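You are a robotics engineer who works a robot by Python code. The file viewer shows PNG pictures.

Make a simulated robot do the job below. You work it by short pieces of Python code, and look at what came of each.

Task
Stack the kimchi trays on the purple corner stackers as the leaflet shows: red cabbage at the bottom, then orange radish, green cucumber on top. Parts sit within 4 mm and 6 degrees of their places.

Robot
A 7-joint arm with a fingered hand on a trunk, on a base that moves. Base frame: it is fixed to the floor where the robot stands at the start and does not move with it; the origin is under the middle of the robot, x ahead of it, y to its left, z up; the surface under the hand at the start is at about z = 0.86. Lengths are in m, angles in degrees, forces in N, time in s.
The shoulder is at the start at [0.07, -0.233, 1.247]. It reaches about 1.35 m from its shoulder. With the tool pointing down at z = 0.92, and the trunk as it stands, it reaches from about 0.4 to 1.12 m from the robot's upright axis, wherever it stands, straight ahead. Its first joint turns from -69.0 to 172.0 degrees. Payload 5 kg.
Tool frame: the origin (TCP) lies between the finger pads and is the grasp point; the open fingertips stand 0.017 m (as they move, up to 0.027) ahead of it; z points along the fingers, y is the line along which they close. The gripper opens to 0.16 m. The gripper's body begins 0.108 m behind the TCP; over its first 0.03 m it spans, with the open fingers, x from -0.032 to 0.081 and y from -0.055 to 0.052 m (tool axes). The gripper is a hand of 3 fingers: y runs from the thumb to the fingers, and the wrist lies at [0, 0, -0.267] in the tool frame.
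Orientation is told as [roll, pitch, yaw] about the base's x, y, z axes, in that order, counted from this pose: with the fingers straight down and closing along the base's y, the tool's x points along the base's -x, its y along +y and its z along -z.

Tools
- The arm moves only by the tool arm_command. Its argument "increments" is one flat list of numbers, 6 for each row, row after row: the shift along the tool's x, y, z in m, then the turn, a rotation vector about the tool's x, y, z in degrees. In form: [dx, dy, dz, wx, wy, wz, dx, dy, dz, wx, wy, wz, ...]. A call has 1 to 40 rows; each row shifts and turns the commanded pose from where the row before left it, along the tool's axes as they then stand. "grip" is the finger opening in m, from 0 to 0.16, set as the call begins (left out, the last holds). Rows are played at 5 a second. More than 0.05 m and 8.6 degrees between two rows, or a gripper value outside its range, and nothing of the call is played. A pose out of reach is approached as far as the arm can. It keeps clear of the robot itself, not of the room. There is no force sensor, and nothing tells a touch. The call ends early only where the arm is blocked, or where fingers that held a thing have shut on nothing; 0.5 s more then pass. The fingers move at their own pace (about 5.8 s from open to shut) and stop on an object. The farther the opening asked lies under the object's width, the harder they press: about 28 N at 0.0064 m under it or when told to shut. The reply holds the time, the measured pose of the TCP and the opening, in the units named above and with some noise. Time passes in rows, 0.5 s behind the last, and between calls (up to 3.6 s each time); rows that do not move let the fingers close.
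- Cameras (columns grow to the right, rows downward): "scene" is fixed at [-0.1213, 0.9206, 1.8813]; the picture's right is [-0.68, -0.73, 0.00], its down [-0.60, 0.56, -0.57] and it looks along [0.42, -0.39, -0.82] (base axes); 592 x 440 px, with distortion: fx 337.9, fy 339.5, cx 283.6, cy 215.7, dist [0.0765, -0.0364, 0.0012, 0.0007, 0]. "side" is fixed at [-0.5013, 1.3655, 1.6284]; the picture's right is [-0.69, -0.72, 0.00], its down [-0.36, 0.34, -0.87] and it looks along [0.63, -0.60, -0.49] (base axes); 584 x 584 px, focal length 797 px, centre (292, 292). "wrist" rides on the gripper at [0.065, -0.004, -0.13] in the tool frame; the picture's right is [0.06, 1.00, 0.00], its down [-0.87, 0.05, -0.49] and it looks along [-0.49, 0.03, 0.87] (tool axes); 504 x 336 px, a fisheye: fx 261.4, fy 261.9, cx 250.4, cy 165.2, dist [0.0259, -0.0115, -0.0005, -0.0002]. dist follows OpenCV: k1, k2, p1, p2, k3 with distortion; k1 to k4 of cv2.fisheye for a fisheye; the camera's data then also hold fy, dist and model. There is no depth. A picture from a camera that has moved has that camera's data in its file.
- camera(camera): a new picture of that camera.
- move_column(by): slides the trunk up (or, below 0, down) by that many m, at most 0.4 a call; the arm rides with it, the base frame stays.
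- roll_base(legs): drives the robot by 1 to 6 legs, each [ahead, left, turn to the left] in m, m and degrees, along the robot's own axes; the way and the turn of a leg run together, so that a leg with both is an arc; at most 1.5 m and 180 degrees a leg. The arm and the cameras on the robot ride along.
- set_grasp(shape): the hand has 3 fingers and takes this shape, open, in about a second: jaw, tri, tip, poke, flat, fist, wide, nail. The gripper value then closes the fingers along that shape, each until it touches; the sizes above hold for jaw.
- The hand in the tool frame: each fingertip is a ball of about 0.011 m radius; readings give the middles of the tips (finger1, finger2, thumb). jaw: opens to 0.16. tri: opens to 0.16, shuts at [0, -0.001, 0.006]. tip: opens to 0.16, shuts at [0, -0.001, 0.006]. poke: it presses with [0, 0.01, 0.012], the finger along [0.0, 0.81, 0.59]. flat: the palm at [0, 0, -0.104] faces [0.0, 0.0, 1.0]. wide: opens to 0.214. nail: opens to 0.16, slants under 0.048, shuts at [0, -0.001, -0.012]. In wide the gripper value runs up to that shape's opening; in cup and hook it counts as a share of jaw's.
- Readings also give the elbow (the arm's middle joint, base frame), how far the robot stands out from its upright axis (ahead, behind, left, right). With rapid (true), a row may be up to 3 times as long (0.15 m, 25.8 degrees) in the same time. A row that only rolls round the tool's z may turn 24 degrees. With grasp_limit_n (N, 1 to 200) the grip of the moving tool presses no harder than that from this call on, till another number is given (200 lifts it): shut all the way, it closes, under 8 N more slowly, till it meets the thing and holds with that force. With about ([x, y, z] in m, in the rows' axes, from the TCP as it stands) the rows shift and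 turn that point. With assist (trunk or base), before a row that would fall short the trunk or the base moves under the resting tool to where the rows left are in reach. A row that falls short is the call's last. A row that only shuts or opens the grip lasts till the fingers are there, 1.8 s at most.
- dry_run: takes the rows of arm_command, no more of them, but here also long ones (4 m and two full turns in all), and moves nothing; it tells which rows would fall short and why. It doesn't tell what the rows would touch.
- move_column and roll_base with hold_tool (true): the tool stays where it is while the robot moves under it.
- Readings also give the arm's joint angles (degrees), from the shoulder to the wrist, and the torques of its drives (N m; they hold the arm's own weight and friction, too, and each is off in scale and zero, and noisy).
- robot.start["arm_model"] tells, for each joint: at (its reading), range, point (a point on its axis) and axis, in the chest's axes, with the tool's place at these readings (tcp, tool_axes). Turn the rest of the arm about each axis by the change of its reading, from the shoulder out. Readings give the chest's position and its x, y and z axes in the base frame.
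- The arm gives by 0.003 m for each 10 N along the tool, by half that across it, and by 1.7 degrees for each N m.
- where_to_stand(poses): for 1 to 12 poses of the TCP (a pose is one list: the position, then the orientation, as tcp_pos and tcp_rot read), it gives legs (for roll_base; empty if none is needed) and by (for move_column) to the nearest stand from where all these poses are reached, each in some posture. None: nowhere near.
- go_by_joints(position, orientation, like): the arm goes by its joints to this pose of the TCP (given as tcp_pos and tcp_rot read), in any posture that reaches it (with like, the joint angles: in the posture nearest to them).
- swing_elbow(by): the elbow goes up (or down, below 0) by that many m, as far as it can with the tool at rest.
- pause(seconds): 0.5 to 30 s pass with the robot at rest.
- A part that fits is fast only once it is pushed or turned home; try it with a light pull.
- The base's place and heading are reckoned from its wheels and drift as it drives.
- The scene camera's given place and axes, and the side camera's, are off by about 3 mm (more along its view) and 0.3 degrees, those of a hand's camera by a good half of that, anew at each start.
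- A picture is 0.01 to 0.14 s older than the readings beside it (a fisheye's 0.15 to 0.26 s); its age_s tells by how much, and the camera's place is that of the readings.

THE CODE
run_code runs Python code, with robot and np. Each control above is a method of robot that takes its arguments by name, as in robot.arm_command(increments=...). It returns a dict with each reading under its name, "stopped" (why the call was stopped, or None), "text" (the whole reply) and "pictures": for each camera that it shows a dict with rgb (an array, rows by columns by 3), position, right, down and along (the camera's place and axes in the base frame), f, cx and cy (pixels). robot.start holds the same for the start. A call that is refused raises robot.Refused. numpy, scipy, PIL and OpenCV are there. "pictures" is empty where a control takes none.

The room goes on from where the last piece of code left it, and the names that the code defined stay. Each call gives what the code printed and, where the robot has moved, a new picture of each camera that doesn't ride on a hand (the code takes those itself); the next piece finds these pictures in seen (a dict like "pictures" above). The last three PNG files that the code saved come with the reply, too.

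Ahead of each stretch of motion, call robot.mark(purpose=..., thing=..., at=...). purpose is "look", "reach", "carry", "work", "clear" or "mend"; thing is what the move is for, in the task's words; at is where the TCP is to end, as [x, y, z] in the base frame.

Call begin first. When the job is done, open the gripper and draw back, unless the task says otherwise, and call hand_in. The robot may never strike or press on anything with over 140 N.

Request:
begin()

```text
The code runs in /workdir/runs/start0.
clock: 0.0
tcp_pos: [0.6665, -0.1484, 1.1723]
tcp_rot: [0.0, 0.1, 0.0]
finger_gap: 0.1597
shape: jaw
fingertips: [[0.0142, 0.09, 0.0064], [-0.0145, 0.0894, 0.0068], [-0.0006, -0.0915, 0.005]]
joint angles: [129.2, 34.8, -107.0, 113.1, -83.7, 31.3, 75.2]
joint torques: [52.08, -10.63, 13.43, -3.74, 0.53, -0.51, -0.39]
elbow: [0.4492, -0.5251, 1.5404]
trunk travel left (down, up): [-0.637, 0.303]
robot x, y, heading: [-0.0018, -0.0007, 0.0]
stands out: [0.726, 0.28, 0.28, 0.618]
chest position: [0.0055, -0.0056, 1.2469]
chest axes: [[1.0, 0.0, -0.0041], [0.0, 1.0, 0.0035], [0.0041, -0.0035, 1.0]]
at 0 s; pictures: scene, side
```

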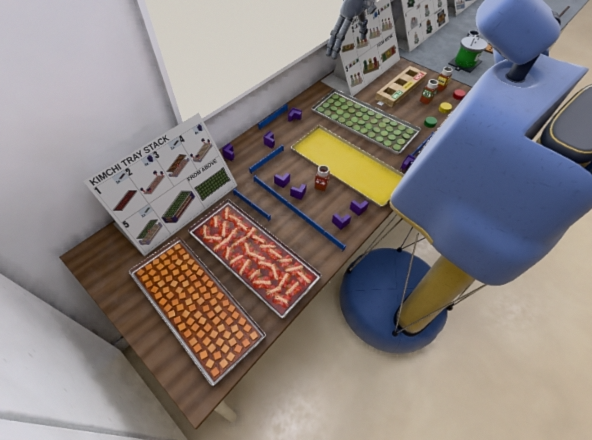

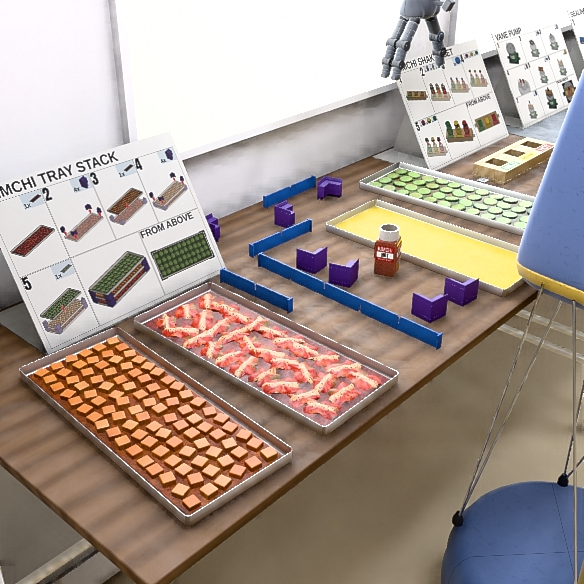

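```python
import cv2, numpy as np
from PIL import Image
print(robot.start.keys())
for k,v in robot.start.items():
    if k not in('pictures',): print(k, v)
P=robot.start['pictures']
for k,p in P.items():
    print(k,{a:(b if a!='rgb' else b.shape) for a,b in p.items()})
def crop(p,x0,y0,x1,y1,s,name):
    im=p['rgb'] if isinstance(p,dict) else p
    c=cv2.resize(im[y0:y1,x0:x1],None,fx=s,fy=s,interpolation=cv2.INTER_CUBIC)
    Image.fromarray(np.clip(c,0,255).astype(np.uint8)).save(name)
crop(P['side'],0,125,240,365,5,'a.png')
crop(P['side'],190,150,584,370,4,'b.png')
w=robot.camera(camera='wrist')
print(w['text'])
W0=w['pictures']['wrist']
print({a:(b if a!='rgb' else b.shape) for a,b in W0.items()})
crop(W0,0,0,504,336,3,'c.png')
```

```text
dict_keys(['stopped', 'text', 'clock', 'tcp_pos', 'tcp_rot', 'finger_gap', 'shape', 'fingertips', 'joint angles', 'joint torques', 'elbow', 'trunk travel left (down, up)', 'robot x, y, heading', 'stands out', 'chest position', 'chest axes', 'pictures', 'arm_model'])
stopped None
text clock: 0.0
tcp_pos: [0.6665, -0.1484, 1.1723]
tcp_rot: [0.0, 0.1, 0.0]
finger_gap: 0.1597
shape: jaw
fingertips: [[0.0142, 0.09, 0.0064], [-0.0145, 0.0894, 0.0068], [-0.0006, -0.0915, 0.005]]
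joint angles: [129.2, 34.8, -107.0, 113.1, -83.7, 31.3, 75.2]
joint torques: [52.08, -10.63, 13.43, -3.74, 0.53, -0.51, -0.39]
elbow: [0.4492, -0.5251, 1.5404]
trunk travel left (down, up): [-0.637, 0.303]
robot x, y, heading: [-0.0018, -0.0007, 0.0]
stands out: [0.726, 0.28, 0.28, 0.618]
chest position: [0.0055, -0.0056, 1.2469]
chest axes: [[1.0, 0.0, -0.0041], [0.0, 1.0, 0.0035], [0.0041, -0.0035, 1.0]]
clock 0.0
tcp_pos [0.6665, -0.1484, 1.1723]
tcp_rot [0.0, 0.1, 0.0]
finger_gap 0.1597
shape jaw
fingertips [[0.0142, 0.09, 0.0064], [-0.0145, 0.0894, 0.0068], [-0.0006, -0.0915, 0.005]]
joint angles [129.2, 34.8, -107.0, 113.1, -83.7, 31.3, 75.2]
joint torques [52.08, -10.63, 13.43, -3.74, 0.53, -0.51, -0.39]
elbow [0.4492, -0.5251, 1.5404]
trunk travel left (down, up) [-0.637, 0.303]
robot x, y, heading [-0.0018, -0.0007, 0.0]
stands out [0.726, 0.28, 0.28, 0.618]
chest position [0.0055, -0.0056, 1.2469]
chest axes [[1.0, 0.0, -0.0041], [0.0, 1.0, 0.0035], [0.0041, -0.0035, 1.0]]
arm_model {'at': [129.18, 34.8, -107.04, 113.07, -83.7, 31.35, 75.16], 'range': [[-66.0, 170.0], [-23.0, 147.0], [-147.0, 147.0], [2.0, 144.0], [-84.0, 84.0], [-115.0, 115.0], [-172.0, 172.0]], 'point': [[0.0649, -0.1409, 0.0013], [0.0649, -0.2288, 0.0016], [0.1717, -0.3247, 0.0898], [0.444, -0.5187, 0.3], [0.6067, -0.1257, 0.2787], [0.6546, -0.1388, 0.1987], [0.655, -0.1391, 0.1437]], 'axis': [[0.0, -1.0, 0.0035], [0.635, -0.0027, -0.7725], [0.6343, -0.5689, 0.5234], [-0.4779, 0.2435, 0.844], [0.8217, -0.2157, 0.5275], [0.2562, 0.9666, -0.0039], [0.0073, -0.006, -1.0]], 'slides': [False, False, False, False, False, False, False], 'tcp': [0.6566, -0.1404, -0.0681], 'tool_axes': [[-1.0, 0.0, -0.0073], [0.0001, 1.0, -0.006], [0.0073, -0.006, -1.0]]}
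scene {'position': array([-0.1213,  0.9206,  1.8813]), 'right': array([-0.6805, -0.7328,  0.    ]), 'down': array([-0.6011,  0.5582, -0.5719]), 'along': array([ 0.4191, -0.3892, -0.8203]), 'f': 337.9, 'cx': 283.6, 'cy': 215.7, 'fy': 339.5, 'dist': array([ 0.0765, -0.0364,  0.0012,  0.0007,  0.    ]), 'model': 'radial', 'age_s': 0.031, 'rgb': (440, 592, 3)}
wrist {'position': array([ 0.601 , -0.1518,  1.3013]), 'right': array([-0.0613,  0.9982,  0.    ]), 'down': array([0.8698, 0.0535, 0.4906]), 'along': array([ 0.4896,  0.0301, -0.8714]), 'f': 261.4, 'cx': 250.4, 'cy': 165.2, 'fy': 261.9, 'dist': array([ 0.0259, -0.0115, -0.0005, -0.0002]), 'model': 'fisheye', 'age_s': 0.24, 'rgb': (336, 504, 3)}
side {'position': array([-0.5013,  1.3655,  1.6284]), 'right': array([-0.6904, -0.7234,  0.    ]), 'down': array([-0.3563,  0.34  , -0.8703]), 'along': array([ 0.6296, -0.6009, -0.4925]), 'f': 796.9, 'cx': 292.0, 'cy': 292.0, 'age_s': 0.047, 'rgb': (584, 584, 3)}
taken
{'position': array([ 0.601 , -0.1518,  1.3013]), 'right': array([-0.0613,  0.9982,  0.    ]), 'down': array([0.8698, 0.0535, 0.4906]), 'along': array([ 0.4896,  0.0301, -0.8714]), 'f': 261.4, 'cx': 250.4, 'cy': 165.2, 'fy': 261.9, 'dist': array([ 0.0259, -0.0115, -0.0005, -0.0002]), 'model': 'fisheye', 'age_s': 0.24, 'rgb': (336, 504, 3)}
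at 0 s; pictures: a.png, b.png, c.png
```

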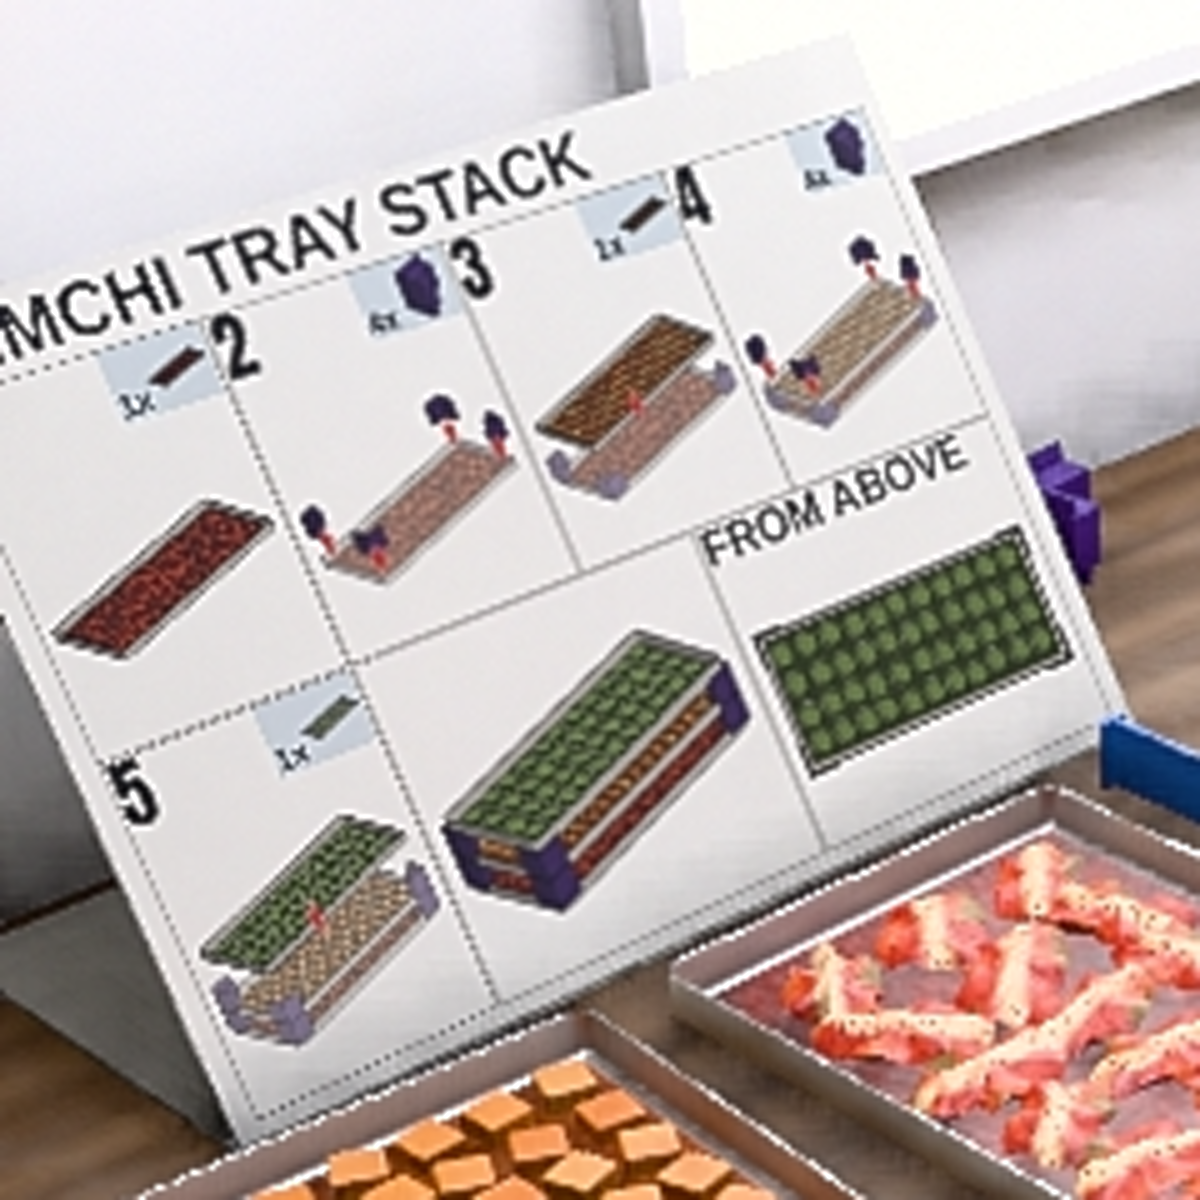

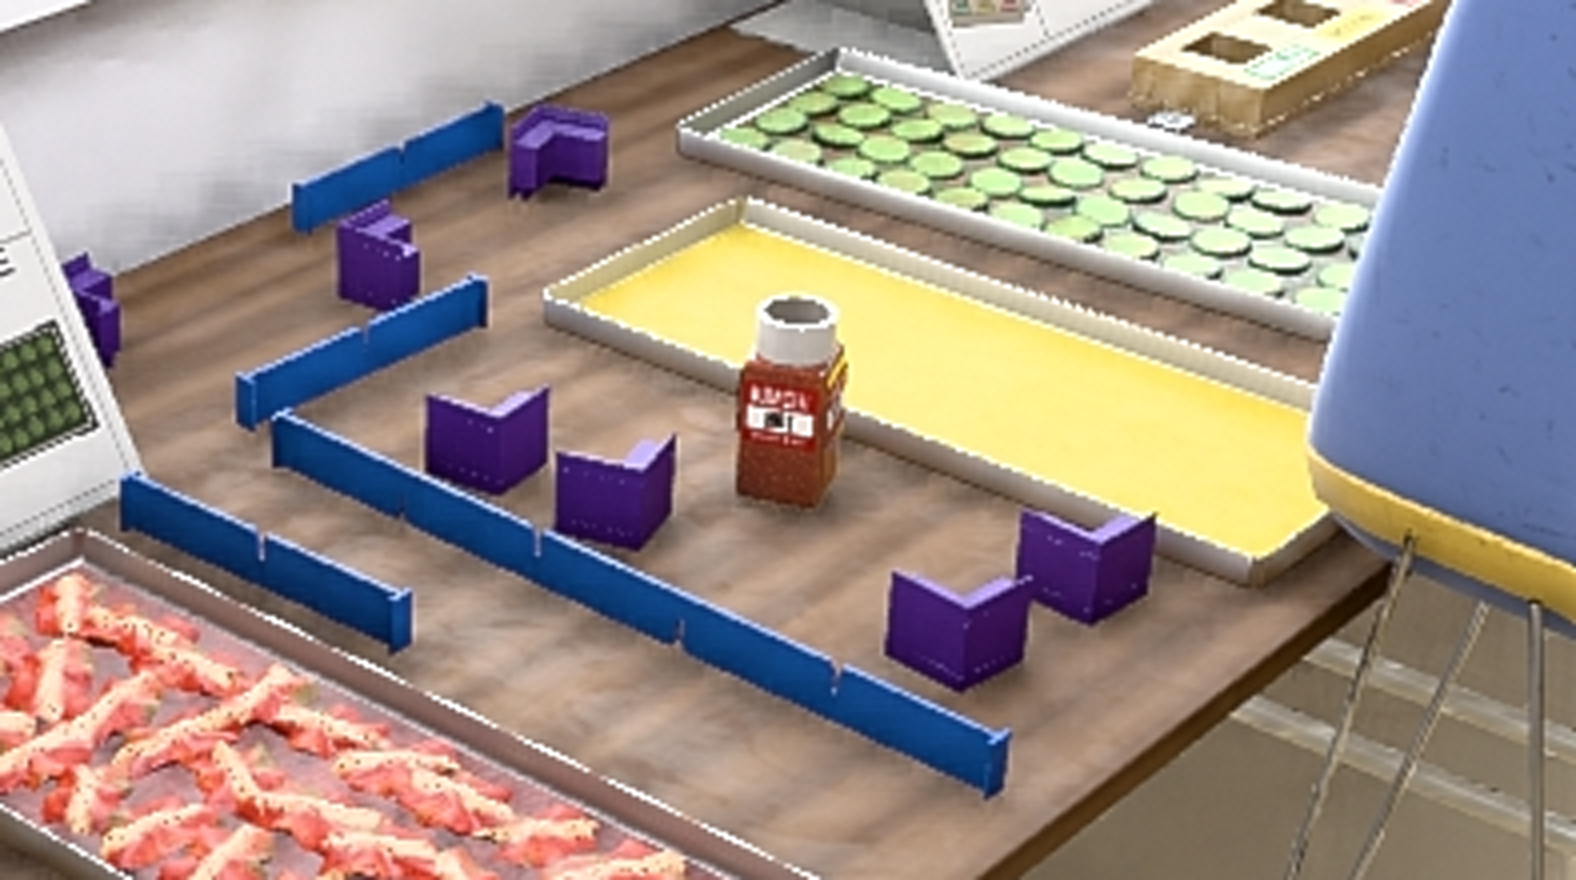

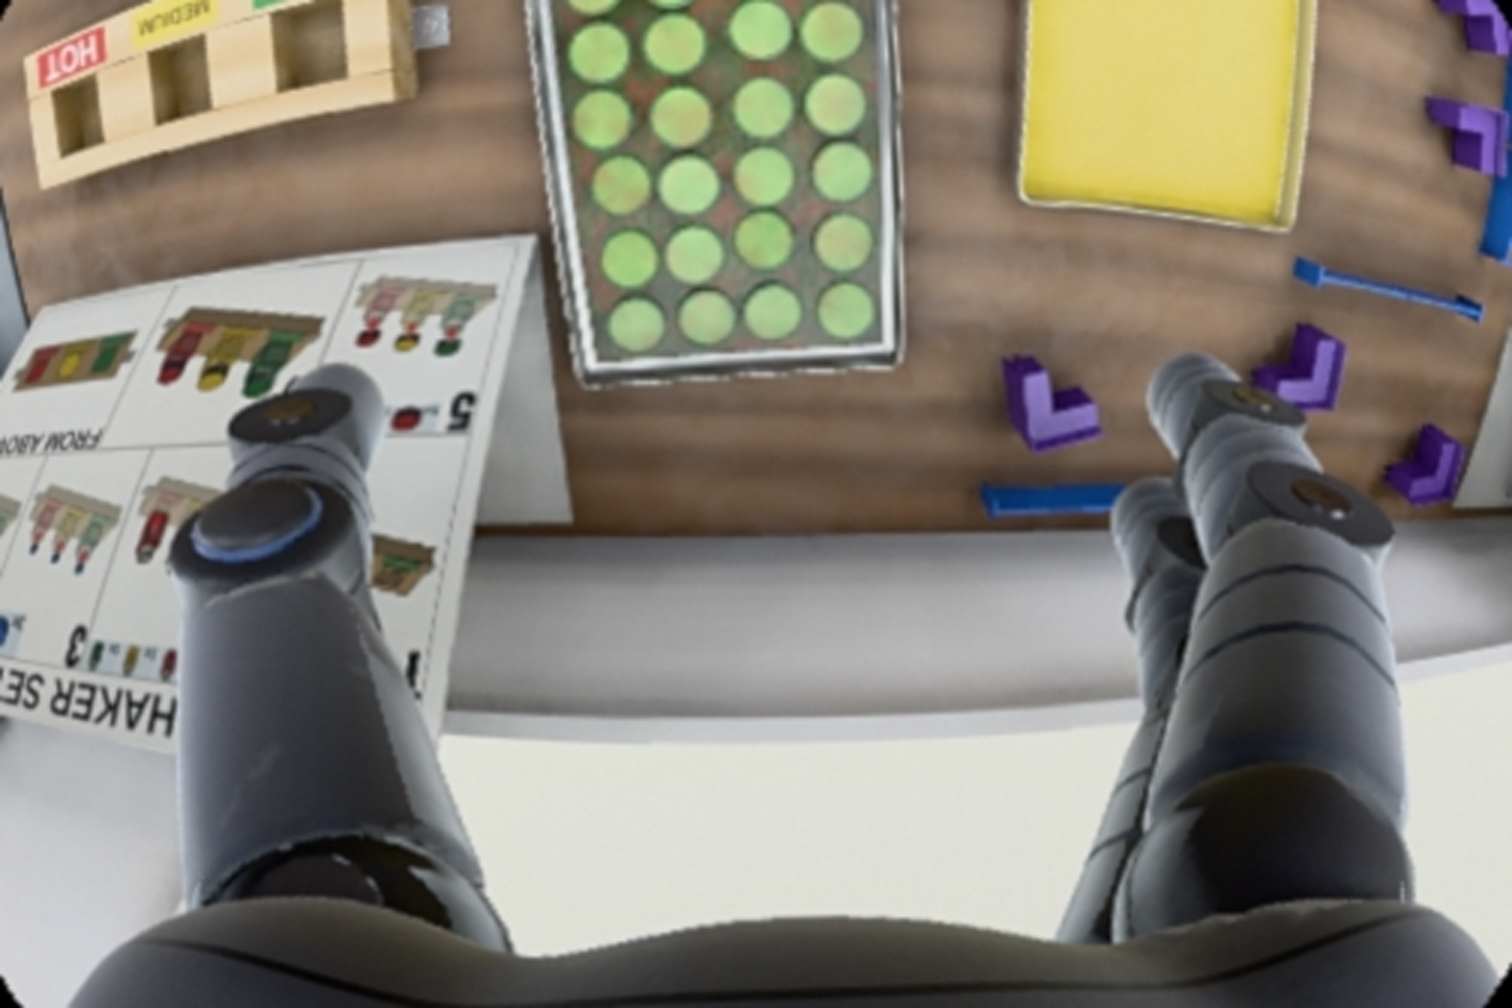

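```python
def cam_R(p): return np.array([p['right'],p['down'],p['along']],float)
def orthoR(p):
    U,S,Vt=np.linalg.svd(cam_R(p)); return U@Vt
def proj(p,X):
    X=np.atleast_2d(np.array(X,float)); Y=(X-np.array(p['position']))@orthoR(p).T
    x=Y[:,0]/Y[:,2]; y=Y[:,1]/Y[:,2]
    fx=p['f']; fy=p.get('fy',fx); m=p.get('model')
    if m=='fisheye':
        r=np.hypot(Y[:,0],Y[:,1]); th=np.arctan2(r,Y[:,2]); k=p['dist']
        td=th*(1+k[0]*th**2+k[1]*th**4+k[2]*th**6+k[3]*th**8)
        x=Y[:,0]/np.maximum(r,1e-12)*td; y=Y[:,1]/np.maximum(r,1e-12)*td
    elif m=='radial':
        k1,k2,p1,p2,k3=p['dist']; r2=x*x+y*y; f=1+k1*r2+k2*r2**2+k3*r2**3
        x,y=x*f+2*p1*x*y+p2*(r2+2*x*x), y*f+p1*(r2+2*y*y)+2*p2*x*y
    return np.c_[fx*x+p['cx'],fy*y+p['cy']]
def ray(p,uv):
    uv=np.atleast_2d(np.array(uv,float)); fx=p['f']; fy=p.get('fy',fx); m=p.get('model')
    x=(uv[:,0]-p['cx'])/fx; y=(uv[:,1]-p['cy'])/fy
    if m=='fisheye':
        td=np.hypot(x,y); th=td.copy(); k=p['dist']
        for i in range(20): th=td/(1+k[0]*th**2+k[1]*th**4+k[2]*th**6+k[3]*th**8)
        s=np.sin(th)/np.maximum(td,1e-12); d=np.c_[x*s,y*s,np.cos(th)]
    else:
        if m=='radial':
            K=np.array([[fx,0,p['cx']],[0,fy,p['cy']],[0,0,1]])
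            u=cv2.undistortPoints(uv.reshape(-1,1,2),K,np.array(p['dist'],float)).reshape(-1,2); x,y=u[:,0],u[:,1]
        d=np.c_[x,y,np.ones_like(x)]; d/=np.linalg.norm(d,axis=1)[:,None]
    return d@orthoR(p)
def onz(p,uv,z):
    d=ray(p,uv); o=np.array(p['position']); t=(z-o[2])/d[:,2]; return o+d*t[:,None]
def tri(obs):
    A=np.zeros((3,3)); b=np.zeros(3)
    for p,uv in obs:
        d=ray(p,uv)[0]; M=np.eye(3)-np.outer(d,d); A+=M; b+=M@np.array(p['position'])
    X=np.linalg.solve(A,b)
    return X,[np.round(proj(p,X)[0]-uv,1) for p,uv in obs]
def topdown(p,x0,x1,y0,y1,z,res,name=None,grid=0.05,rgb=None):
    # picture: up=+x, left=+y
    xs=np.arange(x1,x0,-res); ys=np.arange(y1,y0,-res)
    XX,YY=np.meshgrid(xs,ys,indexing='ij')
    uv=proj(p,np.c_[XX.ravel(),YY.ravel(),np.full(XX.size,z)]).reshape(len(xs),len(ys),2).astype(np.float32)
    im=cv2.remap(p['rgb'] if rgb is None else rgb,uv[...,0],uv[...,1],cv2.INTER_CUBIC)
    im=np.ascontiguousarray(np.clip(im,0,255).astype(np.uint8))
    if grid:
        ov=im.copy()
        for x in np.arange(np.ceil(x0/grid)*grid,x1,grid):
            r=int(round((x1-x)/res)); cv2.line(ov,(0,r),(im.shape[1],r),(255,255,255),1); cv2.putText(im,'%.2f'%x,(2,r-2),0,0.45,(0,255,255),1); cv2.putText(ov,'%.2f'%x,(2,r-2),0,0.45,(0,255,255),1)
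        for y in np.arange(np.ceil(y0/grid)*grid,y1,grid):
            c=int(round((y1-y)/res)); cv2.line(ov,(c,0),(c,im.shape[0]),(255,255,255),1); cv2.putText(im,'%.2f'%y,(c+2,12),0,0.45,(0,255,255),1); cv2.putText(ov,'%.2f'%y,(c+2,12),0,0.45,(0,255,255),1)
        im=cv2.addWeighted(im,0.75,ov,0.25,0)
    if name: Image.fromarray(im).save(name)
    return im
def avgpic(cam,n=8):
    ps=[robot.camera(camera=cam)['pictures'][cam] for i in range(n)]
    p=dict(ps[-1]); p['rgb']=np.mean([q['rgb'].astype(np.float32) for q in ps],0)
    for k in('position','right','down','along'): p[k]=np.mean([q[k] for q in ps],0)
    return p
S0=avgpic('scene'); D0=avgpic('side'); W0=avgpic('wrist')
topdown(S0,0.2,1.0,-0.45,0.95,0.86,0.001,'a.png')
crop(S0,200,60,480,260,5,'b.png')
topdown(D0,0.2,1.0,-0.45,0.95,0.86,0.001,'c.png')
print(robot.camera(camera='wrist').keys())
```

```text
dict_keys(['stopped', 'text', 'taken', 'pictures'])
at 0 s; pictures: a.png, b.png, c.png
```

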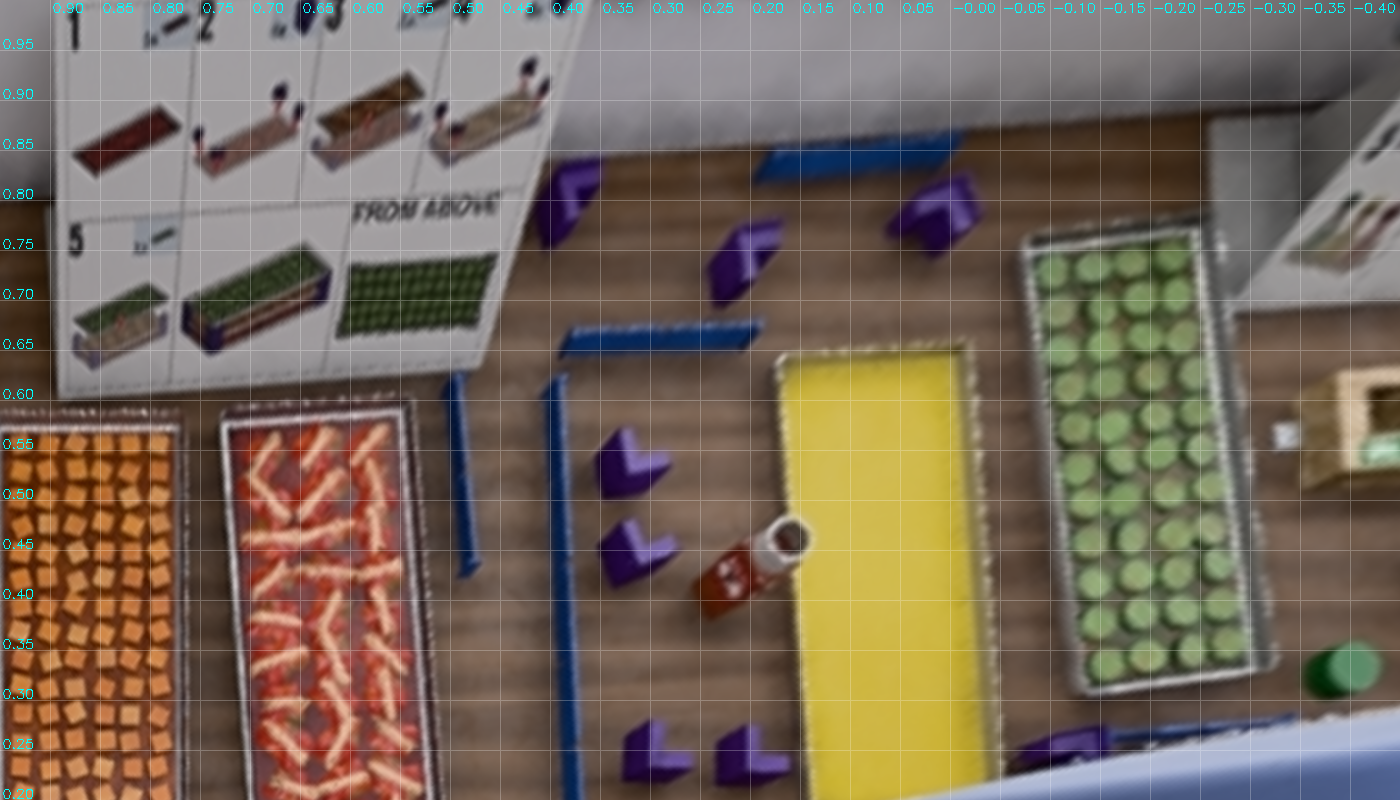

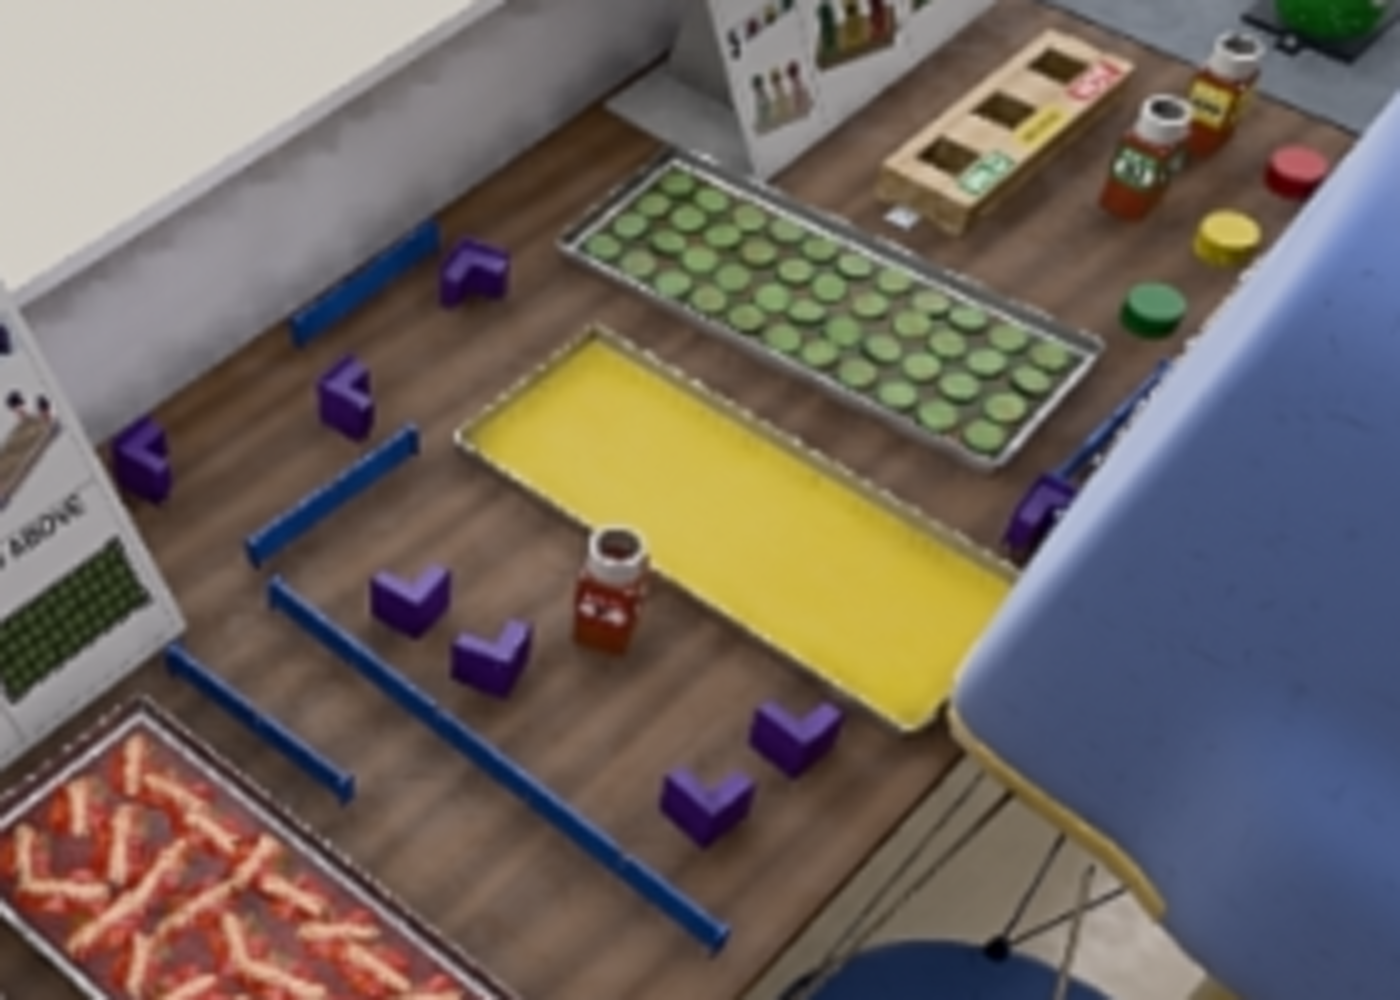

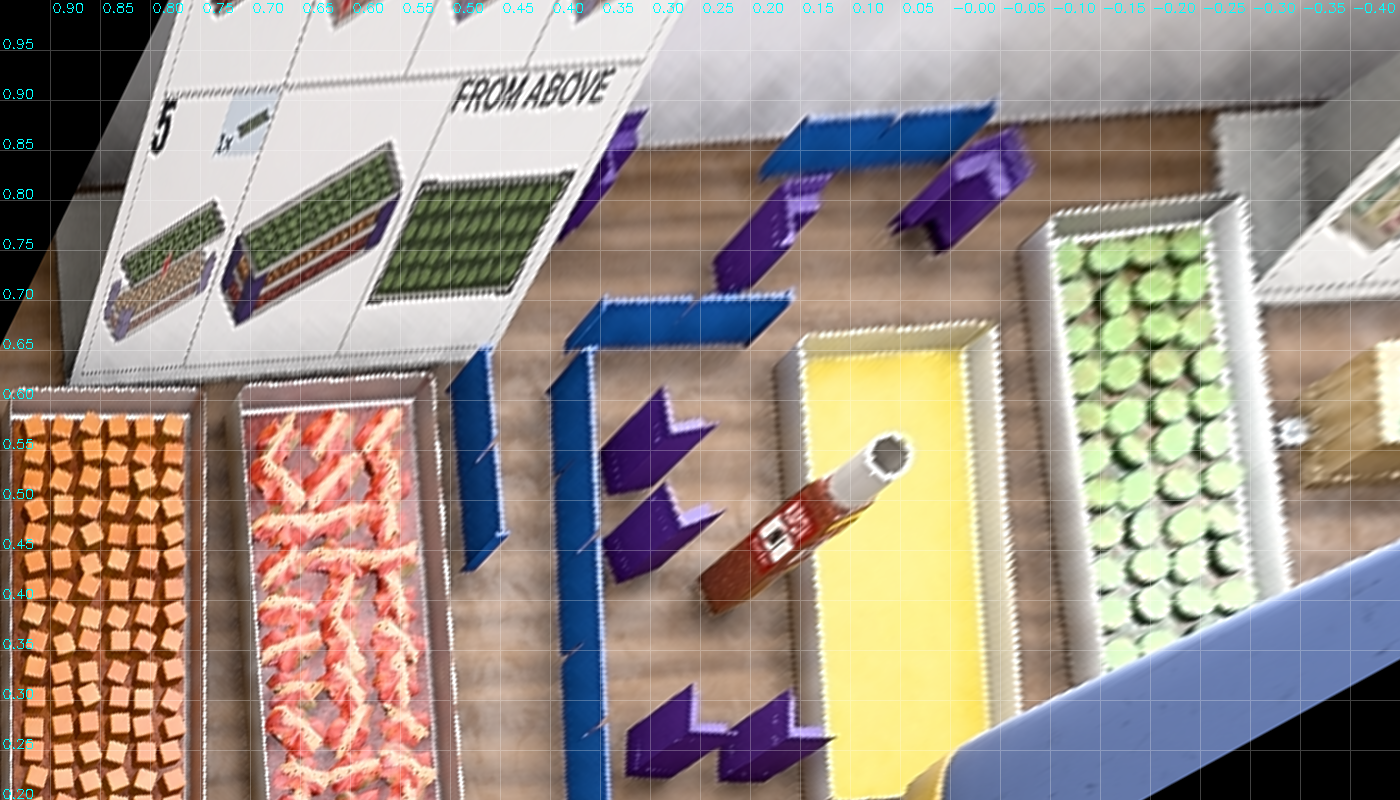

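```python
topdown(S0,-0.15,1.0,-0.45,1.15,0.86,0.00115,'a.png')
crop(S0,40,90,470,440,3.5,'b.png')
crop(D0,0,260,584,584,2.7,'c.png')
```

```text
at 0 s; pictures: a.png, b.png, c.png
```

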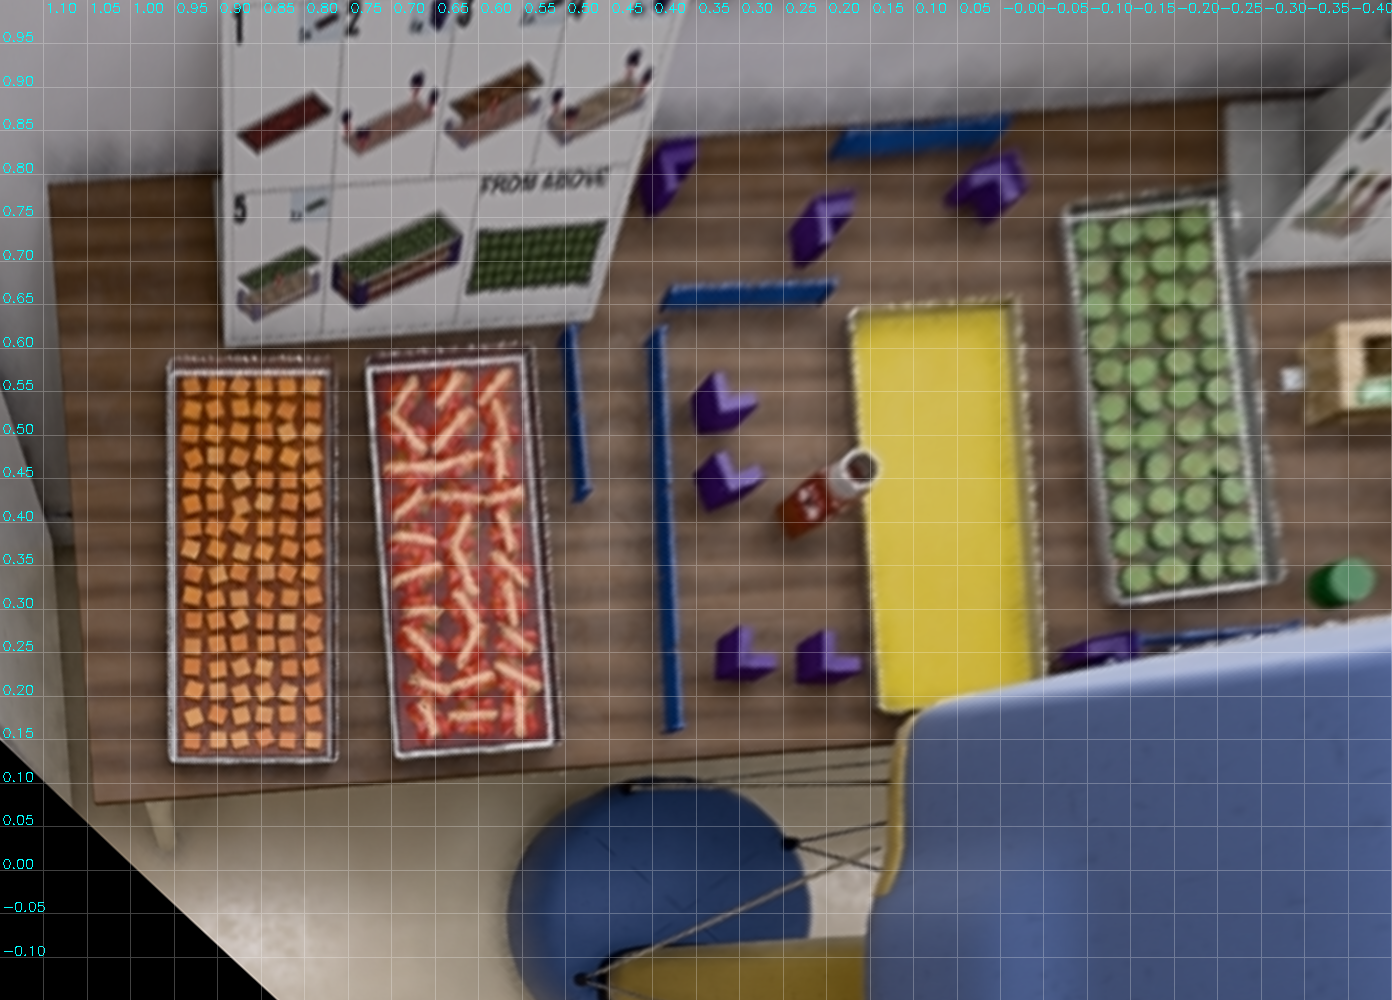

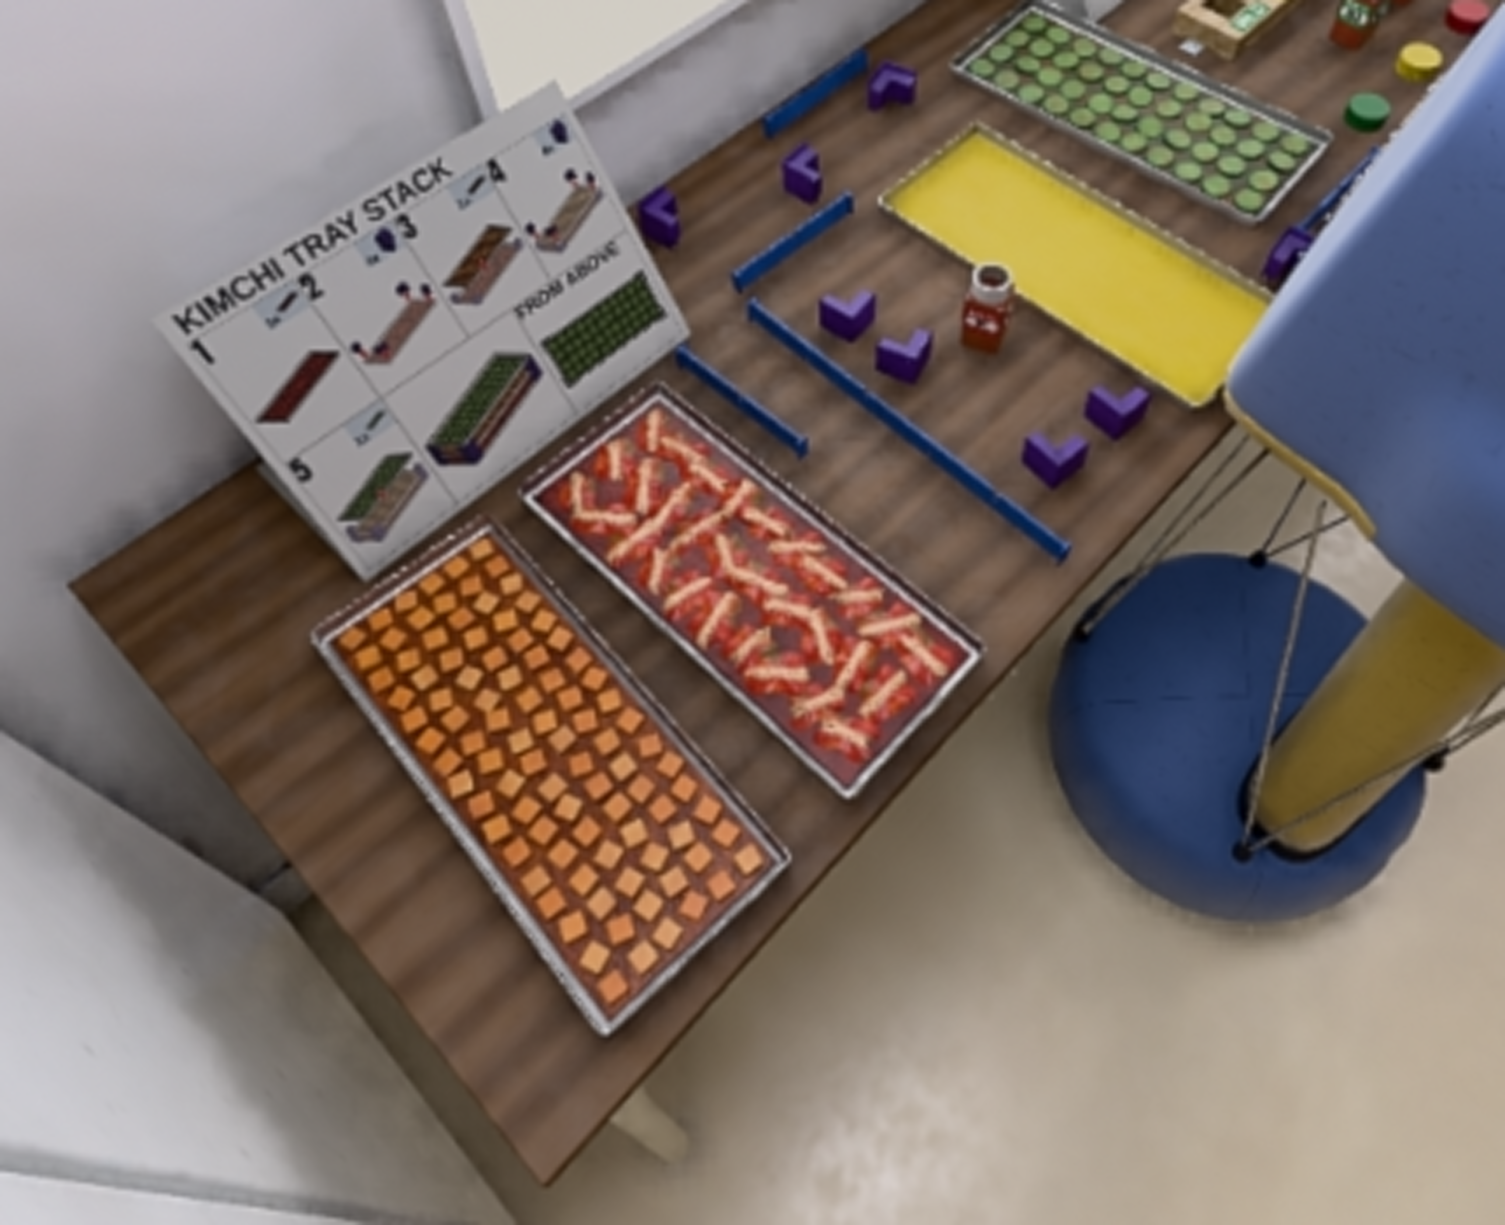

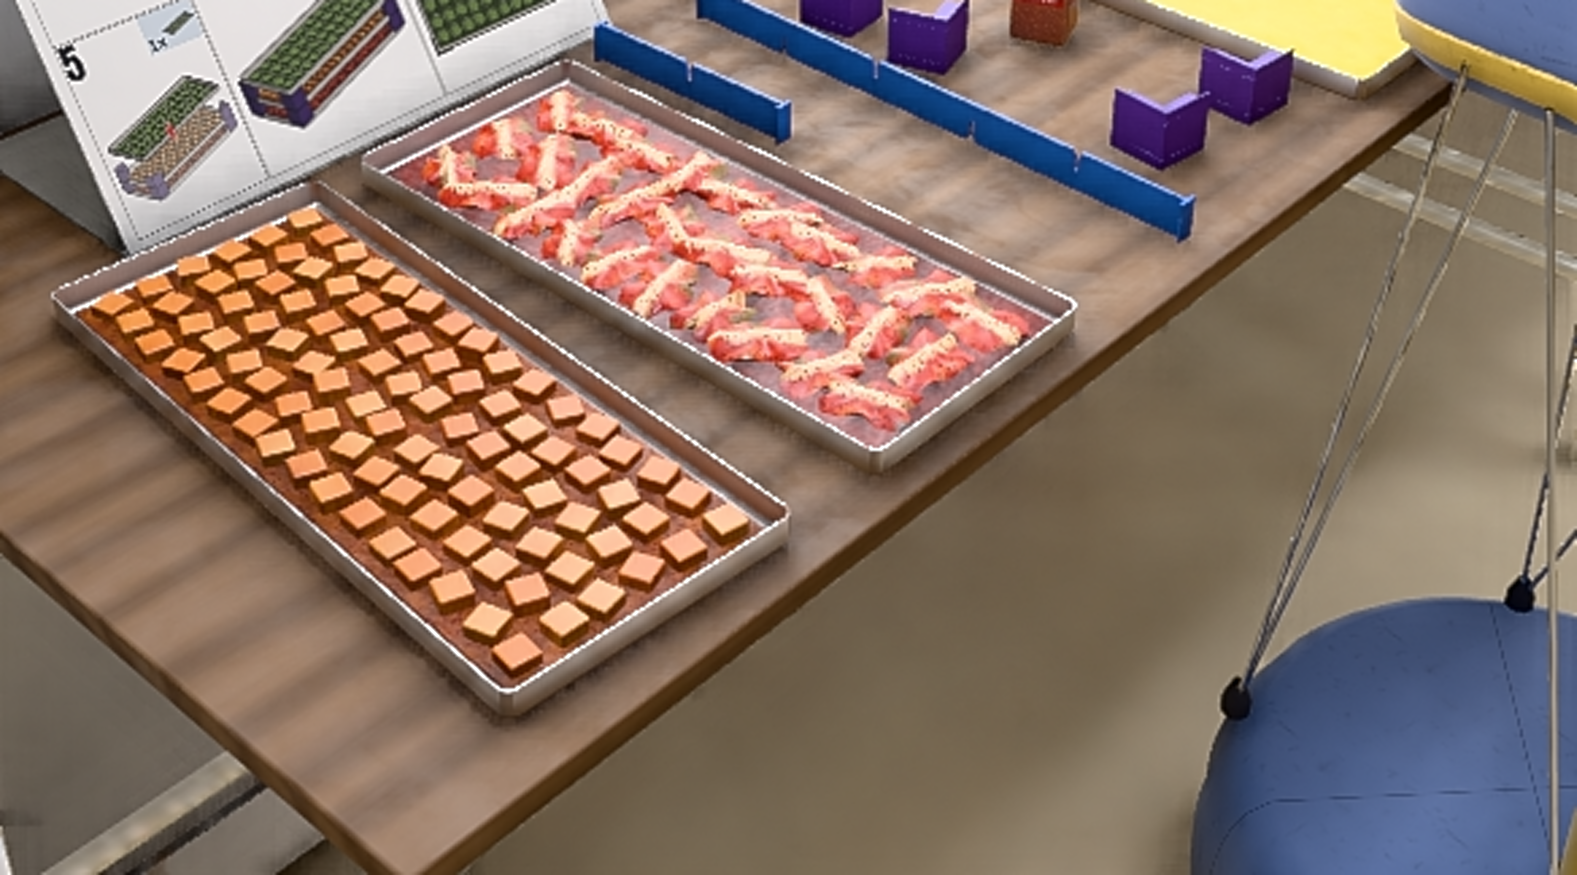

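```python
def crop2(p,x0,y0,x1,y1,s,gam=1.0,gain=1.0):
    im=p['rgb'] if isinstance(p,dict) else p
    c=cv2.resize(np.asarray(im[y0:y1,x0:x1],np.float32),None,fx=s,fy=s,interpolation=cv2.INTER_CUBIC)
    return np.clip(255*np.clip(c/255*gain,0,1)**gam,0,255).astype(np.uint8)
def save(im,n): Image.fromarray(np.ascontiguousarray(im)).save(n)
save(np.vstack([np.hstack([crop2(D0,310,168,350,208,16,0.6),crop2(D0,265,193,305,233,16,0.6)]),np.hstack([crop2(D0,292,240,332,280,16,0.6),crop2(D0,410,286,450,326,16,0.6)])]),'a.png')
save(np.hstack([crop2(W0,322,105,378,161,12,0.6),crop2(W0,448,8,504,64,12,0.6)]),'b.png')
save(np.hstack([crop2(D0,66,168,106,208,16,0.6),crop2(D0,150,140,190,180,16,0.6)]),'c.png')
def sc(u,v): return np.array([(u+.5)/3.5-.5+40,(v+.5)/3.5-.5+90])
def sd(u,v): return np.array([(u+.5)/2.7,(v+.5)/2.7+260])
for a,b in [((605,1033),(508,693)),((790,857),(789,514)),((312,636),(53,296)),((488,517),(317,183)),((849,797),(876,452)),((983,651),(1076,303)),((520,494),(363,157)),((659,383),(568,60))]:
    print(tri([(S0,sc(*a)),(D0,sd(*b))]))
```

```text
(array([0.11990477, 0.95241132, 0.88694218]), [array([-0.2, -0. ]), array([0.5, 0.1])])
(array([0.12176134, 0.76823397, 0.88433748]), [array([-0.5, -0. ]), array([0.9, 0.1])])
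(array([0.56335378, 0.95476775, 0.88836808]), [array([0.1, 0. ]), array([-0.1, -0. ])])
(array([0.56254896, 0.77130253, 0.88865982]), [array([0.1, 0. ]), array([-0.1, -0. ])])
(array([0.1246174 , 0.70016832, 0.88532777]), [array([-0.6, -0.1]), array([1.1, 0.1])])
(array([0.13629757, 0.52157777, 0.89019813]), [array([0., 0.]), array([-0., -0.])])
(array([0.56092368, 0.73550147, 0.89373718]), [array([-0.2, -0. ]), array([0.4, 0.1])])
(array([0.58152256, 0.5493238 , 0.88752781]), [array([0., 0.]), array([-0., -0.])])
at 0 s; pictures: a.png, b.png, c.png
```

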